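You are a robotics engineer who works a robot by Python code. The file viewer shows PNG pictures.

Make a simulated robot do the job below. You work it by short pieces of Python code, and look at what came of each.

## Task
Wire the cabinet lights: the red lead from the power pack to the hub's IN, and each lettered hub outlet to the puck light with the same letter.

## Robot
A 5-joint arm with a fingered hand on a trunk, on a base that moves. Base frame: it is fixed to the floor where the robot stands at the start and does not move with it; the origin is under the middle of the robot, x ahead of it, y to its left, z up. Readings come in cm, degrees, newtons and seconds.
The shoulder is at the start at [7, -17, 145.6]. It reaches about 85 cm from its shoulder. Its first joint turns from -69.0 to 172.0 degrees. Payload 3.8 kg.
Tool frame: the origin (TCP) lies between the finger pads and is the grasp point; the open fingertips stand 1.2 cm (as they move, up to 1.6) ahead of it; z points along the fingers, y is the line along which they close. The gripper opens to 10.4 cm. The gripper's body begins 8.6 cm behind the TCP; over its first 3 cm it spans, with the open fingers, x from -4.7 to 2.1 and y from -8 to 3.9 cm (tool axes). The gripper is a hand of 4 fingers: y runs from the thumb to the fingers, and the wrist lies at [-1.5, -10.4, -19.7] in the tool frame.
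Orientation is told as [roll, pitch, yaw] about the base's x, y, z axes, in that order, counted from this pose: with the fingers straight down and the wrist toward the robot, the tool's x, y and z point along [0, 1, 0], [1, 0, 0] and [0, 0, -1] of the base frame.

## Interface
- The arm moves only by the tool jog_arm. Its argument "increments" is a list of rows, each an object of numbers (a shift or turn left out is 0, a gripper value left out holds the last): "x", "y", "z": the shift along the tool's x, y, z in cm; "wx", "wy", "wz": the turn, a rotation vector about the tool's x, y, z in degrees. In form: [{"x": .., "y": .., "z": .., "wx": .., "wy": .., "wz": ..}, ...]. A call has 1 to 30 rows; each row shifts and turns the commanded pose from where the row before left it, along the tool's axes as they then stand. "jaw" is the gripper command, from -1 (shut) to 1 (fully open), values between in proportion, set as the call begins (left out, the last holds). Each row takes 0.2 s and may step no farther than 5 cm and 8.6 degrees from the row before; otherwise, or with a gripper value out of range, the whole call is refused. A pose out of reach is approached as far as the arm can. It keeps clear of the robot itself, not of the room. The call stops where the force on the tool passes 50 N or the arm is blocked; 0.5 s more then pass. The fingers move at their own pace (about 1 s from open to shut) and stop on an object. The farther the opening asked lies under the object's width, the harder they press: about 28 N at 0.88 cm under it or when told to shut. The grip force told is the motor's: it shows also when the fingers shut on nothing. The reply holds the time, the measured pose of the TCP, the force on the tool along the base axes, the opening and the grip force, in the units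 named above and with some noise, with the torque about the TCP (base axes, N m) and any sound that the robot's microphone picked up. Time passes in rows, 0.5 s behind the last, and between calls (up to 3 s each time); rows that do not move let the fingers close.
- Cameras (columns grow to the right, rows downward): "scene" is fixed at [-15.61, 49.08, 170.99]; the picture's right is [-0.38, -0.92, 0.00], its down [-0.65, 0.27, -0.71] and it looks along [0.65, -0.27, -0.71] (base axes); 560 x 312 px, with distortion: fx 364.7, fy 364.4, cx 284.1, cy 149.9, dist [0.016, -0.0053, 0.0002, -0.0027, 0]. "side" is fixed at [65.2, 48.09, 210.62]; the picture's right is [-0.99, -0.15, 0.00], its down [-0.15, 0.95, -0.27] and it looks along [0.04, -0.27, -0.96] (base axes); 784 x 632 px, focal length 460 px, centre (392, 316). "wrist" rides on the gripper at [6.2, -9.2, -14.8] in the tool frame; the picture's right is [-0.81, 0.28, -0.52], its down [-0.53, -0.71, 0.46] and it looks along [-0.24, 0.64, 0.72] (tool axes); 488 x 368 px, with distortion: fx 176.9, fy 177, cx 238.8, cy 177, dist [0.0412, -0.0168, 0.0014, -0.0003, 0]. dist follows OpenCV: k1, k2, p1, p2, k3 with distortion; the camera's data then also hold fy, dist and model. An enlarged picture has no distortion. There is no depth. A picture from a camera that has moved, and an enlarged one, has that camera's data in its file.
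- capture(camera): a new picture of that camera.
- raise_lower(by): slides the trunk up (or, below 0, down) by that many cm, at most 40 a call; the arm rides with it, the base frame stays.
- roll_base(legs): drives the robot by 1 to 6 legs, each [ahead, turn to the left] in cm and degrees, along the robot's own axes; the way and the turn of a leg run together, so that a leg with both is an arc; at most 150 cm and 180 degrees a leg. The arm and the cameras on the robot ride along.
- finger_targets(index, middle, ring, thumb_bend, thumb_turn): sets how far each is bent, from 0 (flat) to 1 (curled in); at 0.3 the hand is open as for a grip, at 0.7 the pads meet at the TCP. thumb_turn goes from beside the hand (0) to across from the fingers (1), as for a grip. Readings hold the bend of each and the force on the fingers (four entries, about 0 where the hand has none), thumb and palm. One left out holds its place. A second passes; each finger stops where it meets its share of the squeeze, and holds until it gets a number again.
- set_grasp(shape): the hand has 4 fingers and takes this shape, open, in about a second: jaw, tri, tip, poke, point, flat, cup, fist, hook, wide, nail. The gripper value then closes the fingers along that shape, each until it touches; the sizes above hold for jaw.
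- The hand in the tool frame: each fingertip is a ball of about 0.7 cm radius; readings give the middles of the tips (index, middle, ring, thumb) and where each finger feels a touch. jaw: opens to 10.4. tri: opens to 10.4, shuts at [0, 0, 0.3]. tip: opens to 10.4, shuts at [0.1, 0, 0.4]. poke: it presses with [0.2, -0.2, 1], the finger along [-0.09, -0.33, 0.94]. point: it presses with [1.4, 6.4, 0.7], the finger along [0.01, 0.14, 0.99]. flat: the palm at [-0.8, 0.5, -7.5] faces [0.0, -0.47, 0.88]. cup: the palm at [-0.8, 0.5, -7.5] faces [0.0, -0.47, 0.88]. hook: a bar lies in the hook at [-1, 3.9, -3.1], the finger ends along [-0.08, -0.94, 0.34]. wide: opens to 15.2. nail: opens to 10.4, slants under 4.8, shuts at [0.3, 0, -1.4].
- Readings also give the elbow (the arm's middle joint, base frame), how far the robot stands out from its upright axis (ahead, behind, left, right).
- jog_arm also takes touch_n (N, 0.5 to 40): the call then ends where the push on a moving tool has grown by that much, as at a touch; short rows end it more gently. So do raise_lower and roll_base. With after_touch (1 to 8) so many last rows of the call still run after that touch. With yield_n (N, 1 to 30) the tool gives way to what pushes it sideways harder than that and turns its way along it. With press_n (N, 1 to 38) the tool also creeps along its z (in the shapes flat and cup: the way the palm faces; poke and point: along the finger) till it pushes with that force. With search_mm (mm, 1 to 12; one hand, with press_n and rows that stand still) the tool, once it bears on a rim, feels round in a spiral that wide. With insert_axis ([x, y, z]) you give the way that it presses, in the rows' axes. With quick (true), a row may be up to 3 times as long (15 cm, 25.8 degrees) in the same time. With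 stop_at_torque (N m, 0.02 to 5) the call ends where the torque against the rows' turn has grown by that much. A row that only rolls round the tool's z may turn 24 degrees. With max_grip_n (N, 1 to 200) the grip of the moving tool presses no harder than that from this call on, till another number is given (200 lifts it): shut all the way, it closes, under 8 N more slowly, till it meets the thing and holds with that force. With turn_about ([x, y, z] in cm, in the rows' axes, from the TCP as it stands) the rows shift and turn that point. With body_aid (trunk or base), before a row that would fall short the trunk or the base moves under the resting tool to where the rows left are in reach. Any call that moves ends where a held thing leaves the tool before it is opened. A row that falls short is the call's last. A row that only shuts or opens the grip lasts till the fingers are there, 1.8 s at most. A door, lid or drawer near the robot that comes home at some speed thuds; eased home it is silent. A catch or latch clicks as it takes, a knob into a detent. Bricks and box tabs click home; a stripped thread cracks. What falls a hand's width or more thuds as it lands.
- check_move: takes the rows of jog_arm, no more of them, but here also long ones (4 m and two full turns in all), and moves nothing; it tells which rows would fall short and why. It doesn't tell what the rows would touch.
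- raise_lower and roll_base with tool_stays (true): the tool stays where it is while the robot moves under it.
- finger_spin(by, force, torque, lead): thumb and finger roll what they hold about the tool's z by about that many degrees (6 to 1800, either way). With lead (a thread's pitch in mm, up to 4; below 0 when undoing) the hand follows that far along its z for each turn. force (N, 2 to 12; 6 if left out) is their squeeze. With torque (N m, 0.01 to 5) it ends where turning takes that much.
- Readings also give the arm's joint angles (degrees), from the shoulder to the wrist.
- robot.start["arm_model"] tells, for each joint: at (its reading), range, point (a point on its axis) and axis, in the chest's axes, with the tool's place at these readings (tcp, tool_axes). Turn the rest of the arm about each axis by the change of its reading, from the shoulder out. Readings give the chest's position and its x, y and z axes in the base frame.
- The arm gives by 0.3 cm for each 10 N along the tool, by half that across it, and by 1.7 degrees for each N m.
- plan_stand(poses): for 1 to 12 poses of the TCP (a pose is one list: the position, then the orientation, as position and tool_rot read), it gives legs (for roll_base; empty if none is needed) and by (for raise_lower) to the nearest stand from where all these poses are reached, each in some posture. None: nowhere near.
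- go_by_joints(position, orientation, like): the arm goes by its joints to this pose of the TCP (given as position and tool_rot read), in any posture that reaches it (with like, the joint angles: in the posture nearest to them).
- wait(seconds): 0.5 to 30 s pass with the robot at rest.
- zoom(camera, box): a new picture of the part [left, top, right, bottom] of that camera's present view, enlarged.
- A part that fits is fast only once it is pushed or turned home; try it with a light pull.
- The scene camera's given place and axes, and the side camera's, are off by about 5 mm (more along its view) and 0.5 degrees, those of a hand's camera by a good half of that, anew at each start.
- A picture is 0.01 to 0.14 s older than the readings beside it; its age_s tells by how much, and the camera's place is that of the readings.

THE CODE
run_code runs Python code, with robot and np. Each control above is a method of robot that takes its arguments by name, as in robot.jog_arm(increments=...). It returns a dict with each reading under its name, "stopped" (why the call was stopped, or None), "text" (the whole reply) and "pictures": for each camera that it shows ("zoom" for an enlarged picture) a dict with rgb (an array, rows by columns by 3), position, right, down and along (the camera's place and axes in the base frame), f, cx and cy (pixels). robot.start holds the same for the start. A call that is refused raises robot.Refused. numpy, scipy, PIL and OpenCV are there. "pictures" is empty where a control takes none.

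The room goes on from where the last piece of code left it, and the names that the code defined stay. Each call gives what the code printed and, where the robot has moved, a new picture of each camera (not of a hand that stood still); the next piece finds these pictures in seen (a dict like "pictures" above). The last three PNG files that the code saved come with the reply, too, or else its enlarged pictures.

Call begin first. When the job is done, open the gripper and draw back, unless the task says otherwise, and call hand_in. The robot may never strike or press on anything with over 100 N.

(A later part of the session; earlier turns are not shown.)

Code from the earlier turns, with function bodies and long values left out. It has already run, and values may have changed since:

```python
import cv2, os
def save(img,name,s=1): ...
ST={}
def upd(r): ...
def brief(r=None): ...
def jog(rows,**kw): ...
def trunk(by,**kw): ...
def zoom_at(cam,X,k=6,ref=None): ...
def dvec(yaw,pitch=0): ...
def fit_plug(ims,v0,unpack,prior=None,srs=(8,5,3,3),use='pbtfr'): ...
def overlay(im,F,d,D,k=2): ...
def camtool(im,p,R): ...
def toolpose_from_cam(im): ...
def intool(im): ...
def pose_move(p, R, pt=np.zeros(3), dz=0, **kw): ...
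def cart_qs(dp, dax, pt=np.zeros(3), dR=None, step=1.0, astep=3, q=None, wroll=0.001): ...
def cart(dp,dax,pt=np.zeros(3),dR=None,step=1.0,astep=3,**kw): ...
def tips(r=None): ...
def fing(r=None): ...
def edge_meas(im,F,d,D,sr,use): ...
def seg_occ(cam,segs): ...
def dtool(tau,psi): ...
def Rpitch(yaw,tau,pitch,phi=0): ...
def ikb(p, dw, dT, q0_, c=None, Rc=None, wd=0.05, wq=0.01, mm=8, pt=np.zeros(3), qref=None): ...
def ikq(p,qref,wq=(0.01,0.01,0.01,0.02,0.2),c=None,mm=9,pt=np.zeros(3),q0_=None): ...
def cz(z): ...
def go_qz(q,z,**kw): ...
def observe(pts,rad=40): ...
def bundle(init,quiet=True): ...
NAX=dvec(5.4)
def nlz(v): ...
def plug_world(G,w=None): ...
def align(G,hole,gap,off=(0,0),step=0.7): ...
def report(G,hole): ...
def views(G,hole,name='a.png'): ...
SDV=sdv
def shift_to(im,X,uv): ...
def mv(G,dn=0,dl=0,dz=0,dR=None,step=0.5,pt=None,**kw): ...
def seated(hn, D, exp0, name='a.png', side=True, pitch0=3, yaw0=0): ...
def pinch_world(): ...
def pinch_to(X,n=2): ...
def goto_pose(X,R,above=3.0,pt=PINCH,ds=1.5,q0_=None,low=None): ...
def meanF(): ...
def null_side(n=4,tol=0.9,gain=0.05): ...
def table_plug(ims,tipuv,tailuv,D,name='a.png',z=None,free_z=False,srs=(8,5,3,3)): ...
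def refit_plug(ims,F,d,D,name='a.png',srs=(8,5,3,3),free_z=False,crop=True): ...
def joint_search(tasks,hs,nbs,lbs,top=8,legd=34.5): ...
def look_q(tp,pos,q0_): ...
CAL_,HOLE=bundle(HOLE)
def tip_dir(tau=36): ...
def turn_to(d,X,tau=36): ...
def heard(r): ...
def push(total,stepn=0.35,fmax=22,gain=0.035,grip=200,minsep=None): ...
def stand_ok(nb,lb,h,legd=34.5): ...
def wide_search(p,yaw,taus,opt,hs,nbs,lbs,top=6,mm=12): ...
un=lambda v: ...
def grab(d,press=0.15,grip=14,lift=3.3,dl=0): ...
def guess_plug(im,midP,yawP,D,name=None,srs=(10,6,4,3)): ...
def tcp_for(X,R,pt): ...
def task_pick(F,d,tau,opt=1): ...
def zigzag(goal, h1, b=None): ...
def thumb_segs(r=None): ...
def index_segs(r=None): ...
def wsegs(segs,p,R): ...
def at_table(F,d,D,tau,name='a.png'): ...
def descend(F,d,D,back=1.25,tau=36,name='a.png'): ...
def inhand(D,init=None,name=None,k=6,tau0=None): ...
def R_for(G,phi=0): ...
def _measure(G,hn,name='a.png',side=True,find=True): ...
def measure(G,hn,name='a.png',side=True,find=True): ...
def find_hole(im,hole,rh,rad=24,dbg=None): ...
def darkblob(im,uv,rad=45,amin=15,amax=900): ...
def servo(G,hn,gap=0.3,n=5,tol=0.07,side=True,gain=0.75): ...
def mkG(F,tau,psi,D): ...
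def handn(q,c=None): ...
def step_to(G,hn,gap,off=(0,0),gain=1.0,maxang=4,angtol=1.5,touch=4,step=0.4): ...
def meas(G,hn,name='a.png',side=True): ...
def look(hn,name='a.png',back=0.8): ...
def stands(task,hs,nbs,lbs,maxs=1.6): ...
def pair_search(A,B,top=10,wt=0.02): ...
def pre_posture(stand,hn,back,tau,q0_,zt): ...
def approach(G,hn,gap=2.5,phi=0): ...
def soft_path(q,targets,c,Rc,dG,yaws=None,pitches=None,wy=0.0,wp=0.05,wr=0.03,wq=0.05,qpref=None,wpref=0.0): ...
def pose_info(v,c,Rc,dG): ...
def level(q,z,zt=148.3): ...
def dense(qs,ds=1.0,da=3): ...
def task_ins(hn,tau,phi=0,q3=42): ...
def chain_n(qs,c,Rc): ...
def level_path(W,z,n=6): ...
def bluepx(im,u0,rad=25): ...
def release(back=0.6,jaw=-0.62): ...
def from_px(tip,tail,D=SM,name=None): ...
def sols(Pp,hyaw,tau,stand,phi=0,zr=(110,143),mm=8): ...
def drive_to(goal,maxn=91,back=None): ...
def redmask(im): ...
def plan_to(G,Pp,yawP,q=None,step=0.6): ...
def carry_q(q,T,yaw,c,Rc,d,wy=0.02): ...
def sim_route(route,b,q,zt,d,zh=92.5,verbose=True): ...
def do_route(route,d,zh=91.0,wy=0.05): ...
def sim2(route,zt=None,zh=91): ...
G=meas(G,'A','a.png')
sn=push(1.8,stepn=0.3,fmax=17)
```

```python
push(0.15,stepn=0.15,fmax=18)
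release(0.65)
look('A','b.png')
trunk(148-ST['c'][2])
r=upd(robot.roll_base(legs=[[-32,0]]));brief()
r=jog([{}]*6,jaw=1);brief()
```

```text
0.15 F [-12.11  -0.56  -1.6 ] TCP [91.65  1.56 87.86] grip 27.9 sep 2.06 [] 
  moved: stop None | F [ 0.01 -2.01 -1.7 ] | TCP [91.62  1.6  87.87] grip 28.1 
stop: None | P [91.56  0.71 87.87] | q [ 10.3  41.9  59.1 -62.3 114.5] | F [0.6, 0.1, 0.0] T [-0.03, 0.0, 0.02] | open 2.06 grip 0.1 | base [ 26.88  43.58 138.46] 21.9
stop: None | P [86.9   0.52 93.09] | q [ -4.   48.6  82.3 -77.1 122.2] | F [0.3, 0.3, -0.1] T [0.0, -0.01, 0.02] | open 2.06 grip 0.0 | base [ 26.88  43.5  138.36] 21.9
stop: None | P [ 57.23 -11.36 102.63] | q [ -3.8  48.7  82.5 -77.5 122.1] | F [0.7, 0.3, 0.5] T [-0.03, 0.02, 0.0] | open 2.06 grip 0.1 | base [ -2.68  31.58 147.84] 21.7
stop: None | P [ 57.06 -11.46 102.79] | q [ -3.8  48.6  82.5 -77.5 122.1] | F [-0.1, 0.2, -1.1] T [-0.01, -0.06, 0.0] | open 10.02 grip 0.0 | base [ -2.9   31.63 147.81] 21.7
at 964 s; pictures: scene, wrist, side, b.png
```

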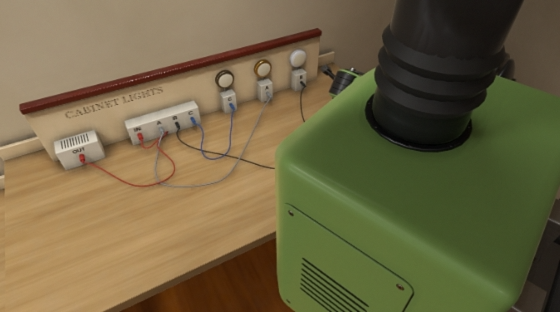

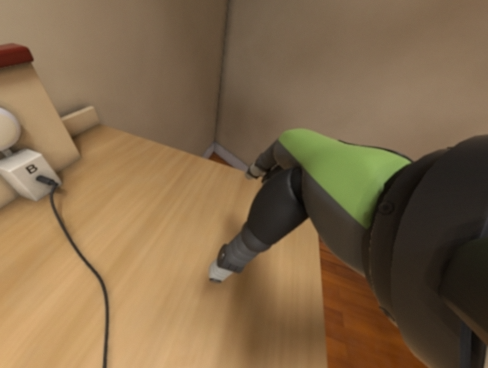

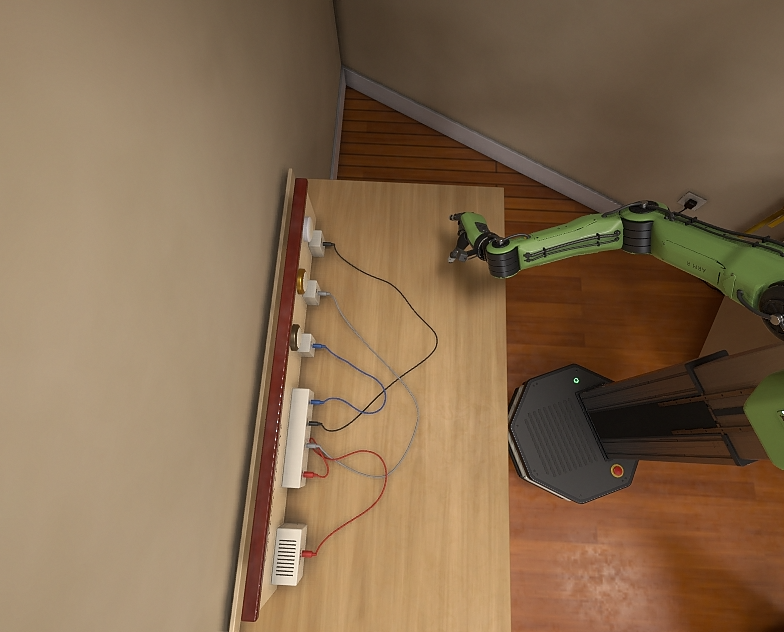

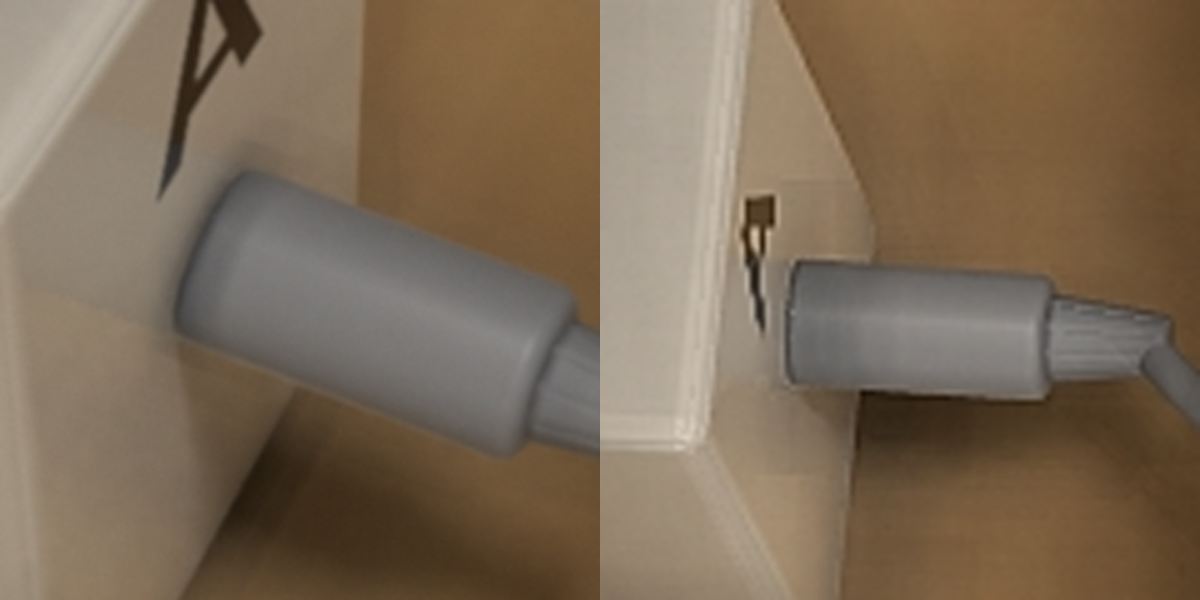

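```python
r=upd(robot.wait(seconds=5))
ims=[]
for hn in ['OUT','IN','hA','hB','hC','C','A','B']:
    s=zoom_at('side',HOLE[hn]-1.5*NAX,6,SDV);o=cv2.resize(s['rgb'][256:376,322:462],None,fx=3,fy=3,interpolation=cv2.INTER_CUBIC).copy()
    cv2.putText(o,hn,(300,40),cv2.FONT_HERSHEY_SIMPLEX,1.2,(0,255,0),2);ims.append(o)
save(np.concatenate([np.concatenate(ims[:4],1),np.concatenate(ims[4:],1)],0),'a.png')
save(robot.zoom(camera='scene',box=[40,80,230,200])['pictures']['zoom']['rgb'],'b.png',2)
save(robot.zoom(camera='scene',box=[170,35,340,135])['pictures']['zoom']['rgb'],'c.png',2)
```

```text
at 969 s; pictures: scene, wrist, side, a.png, b.png, c.png
```

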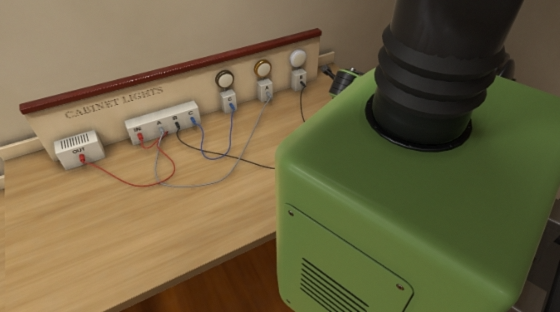

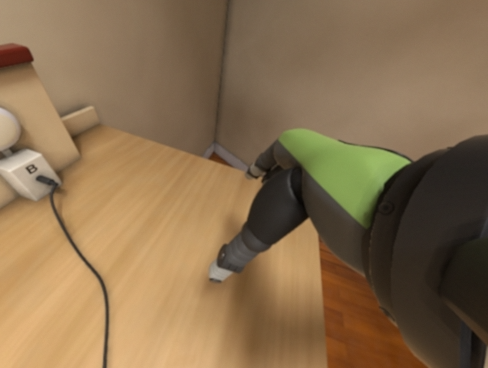

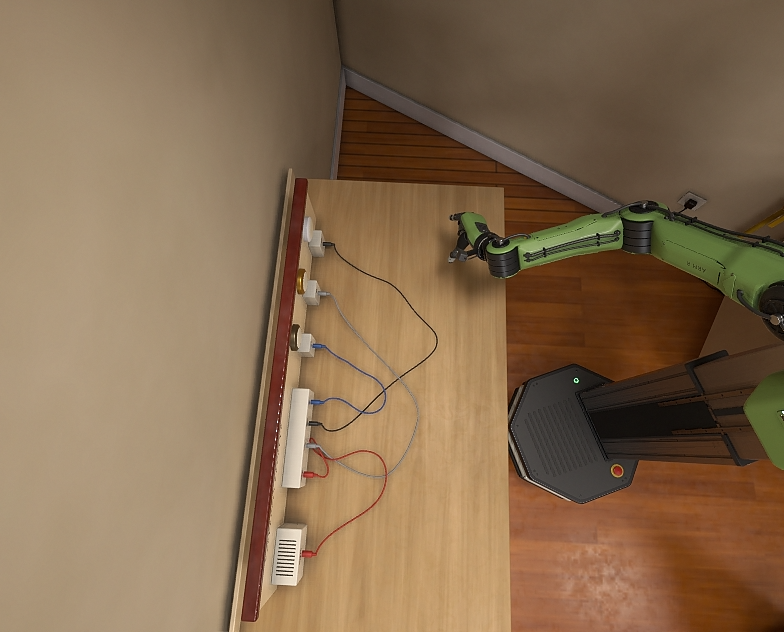

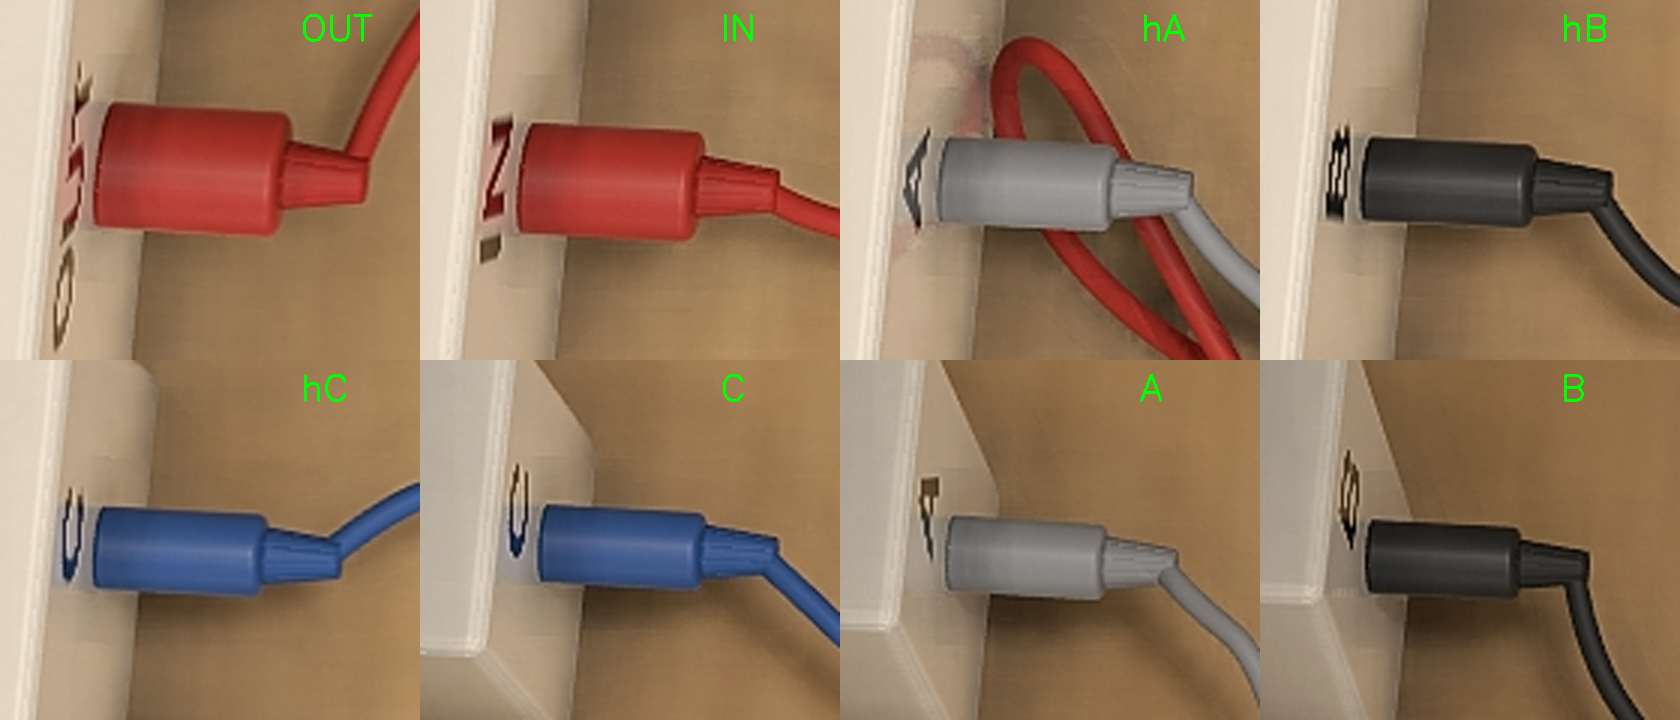

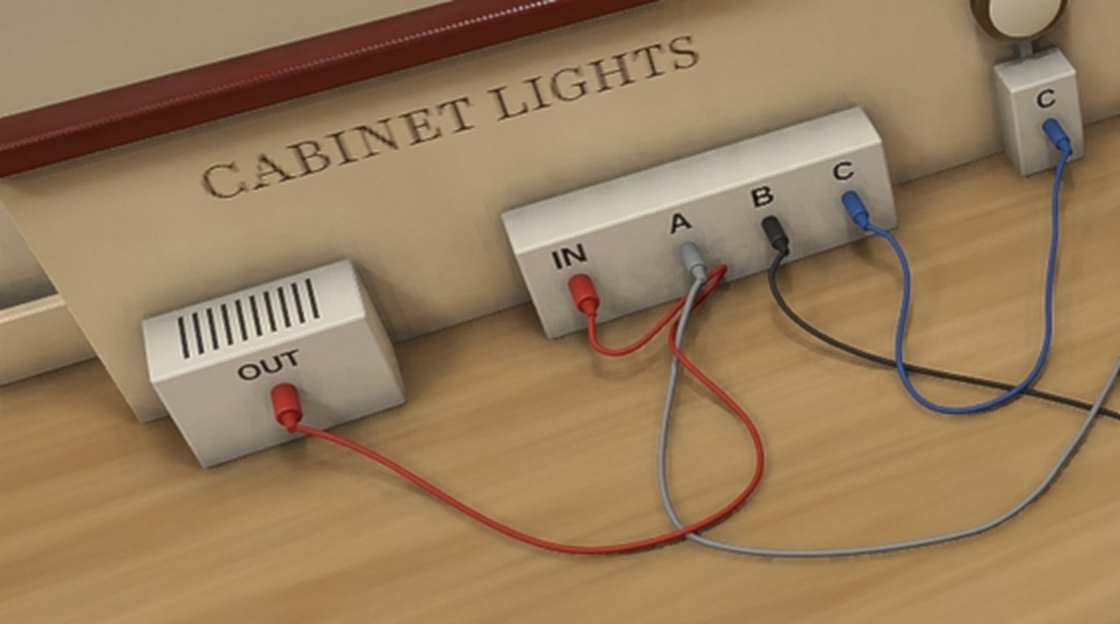

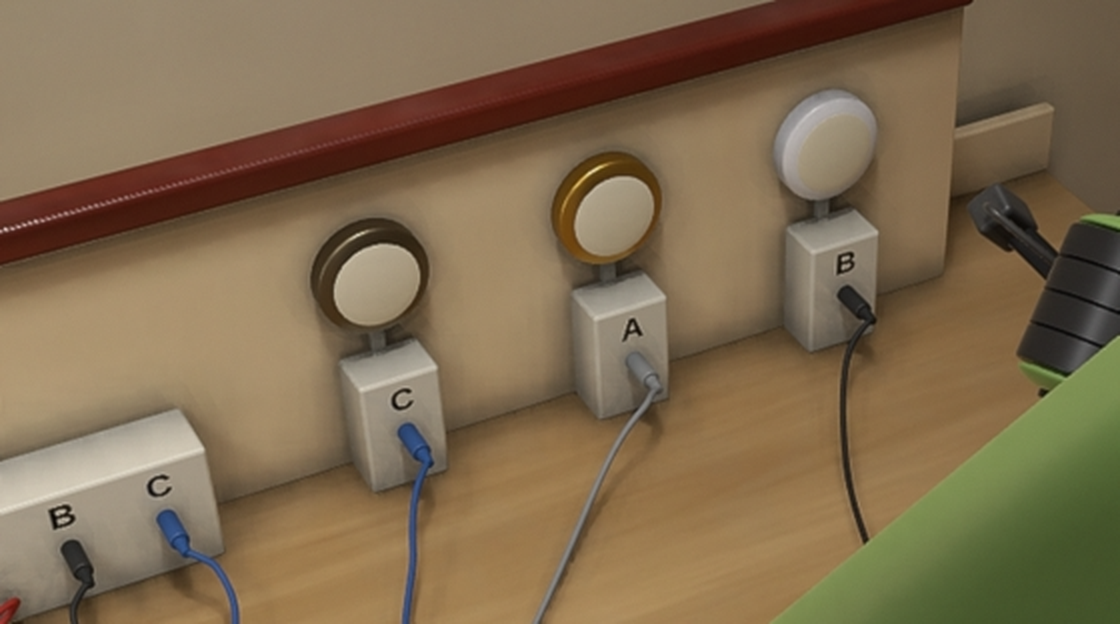

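Request:
hand_in()

```text
Handed in.
```

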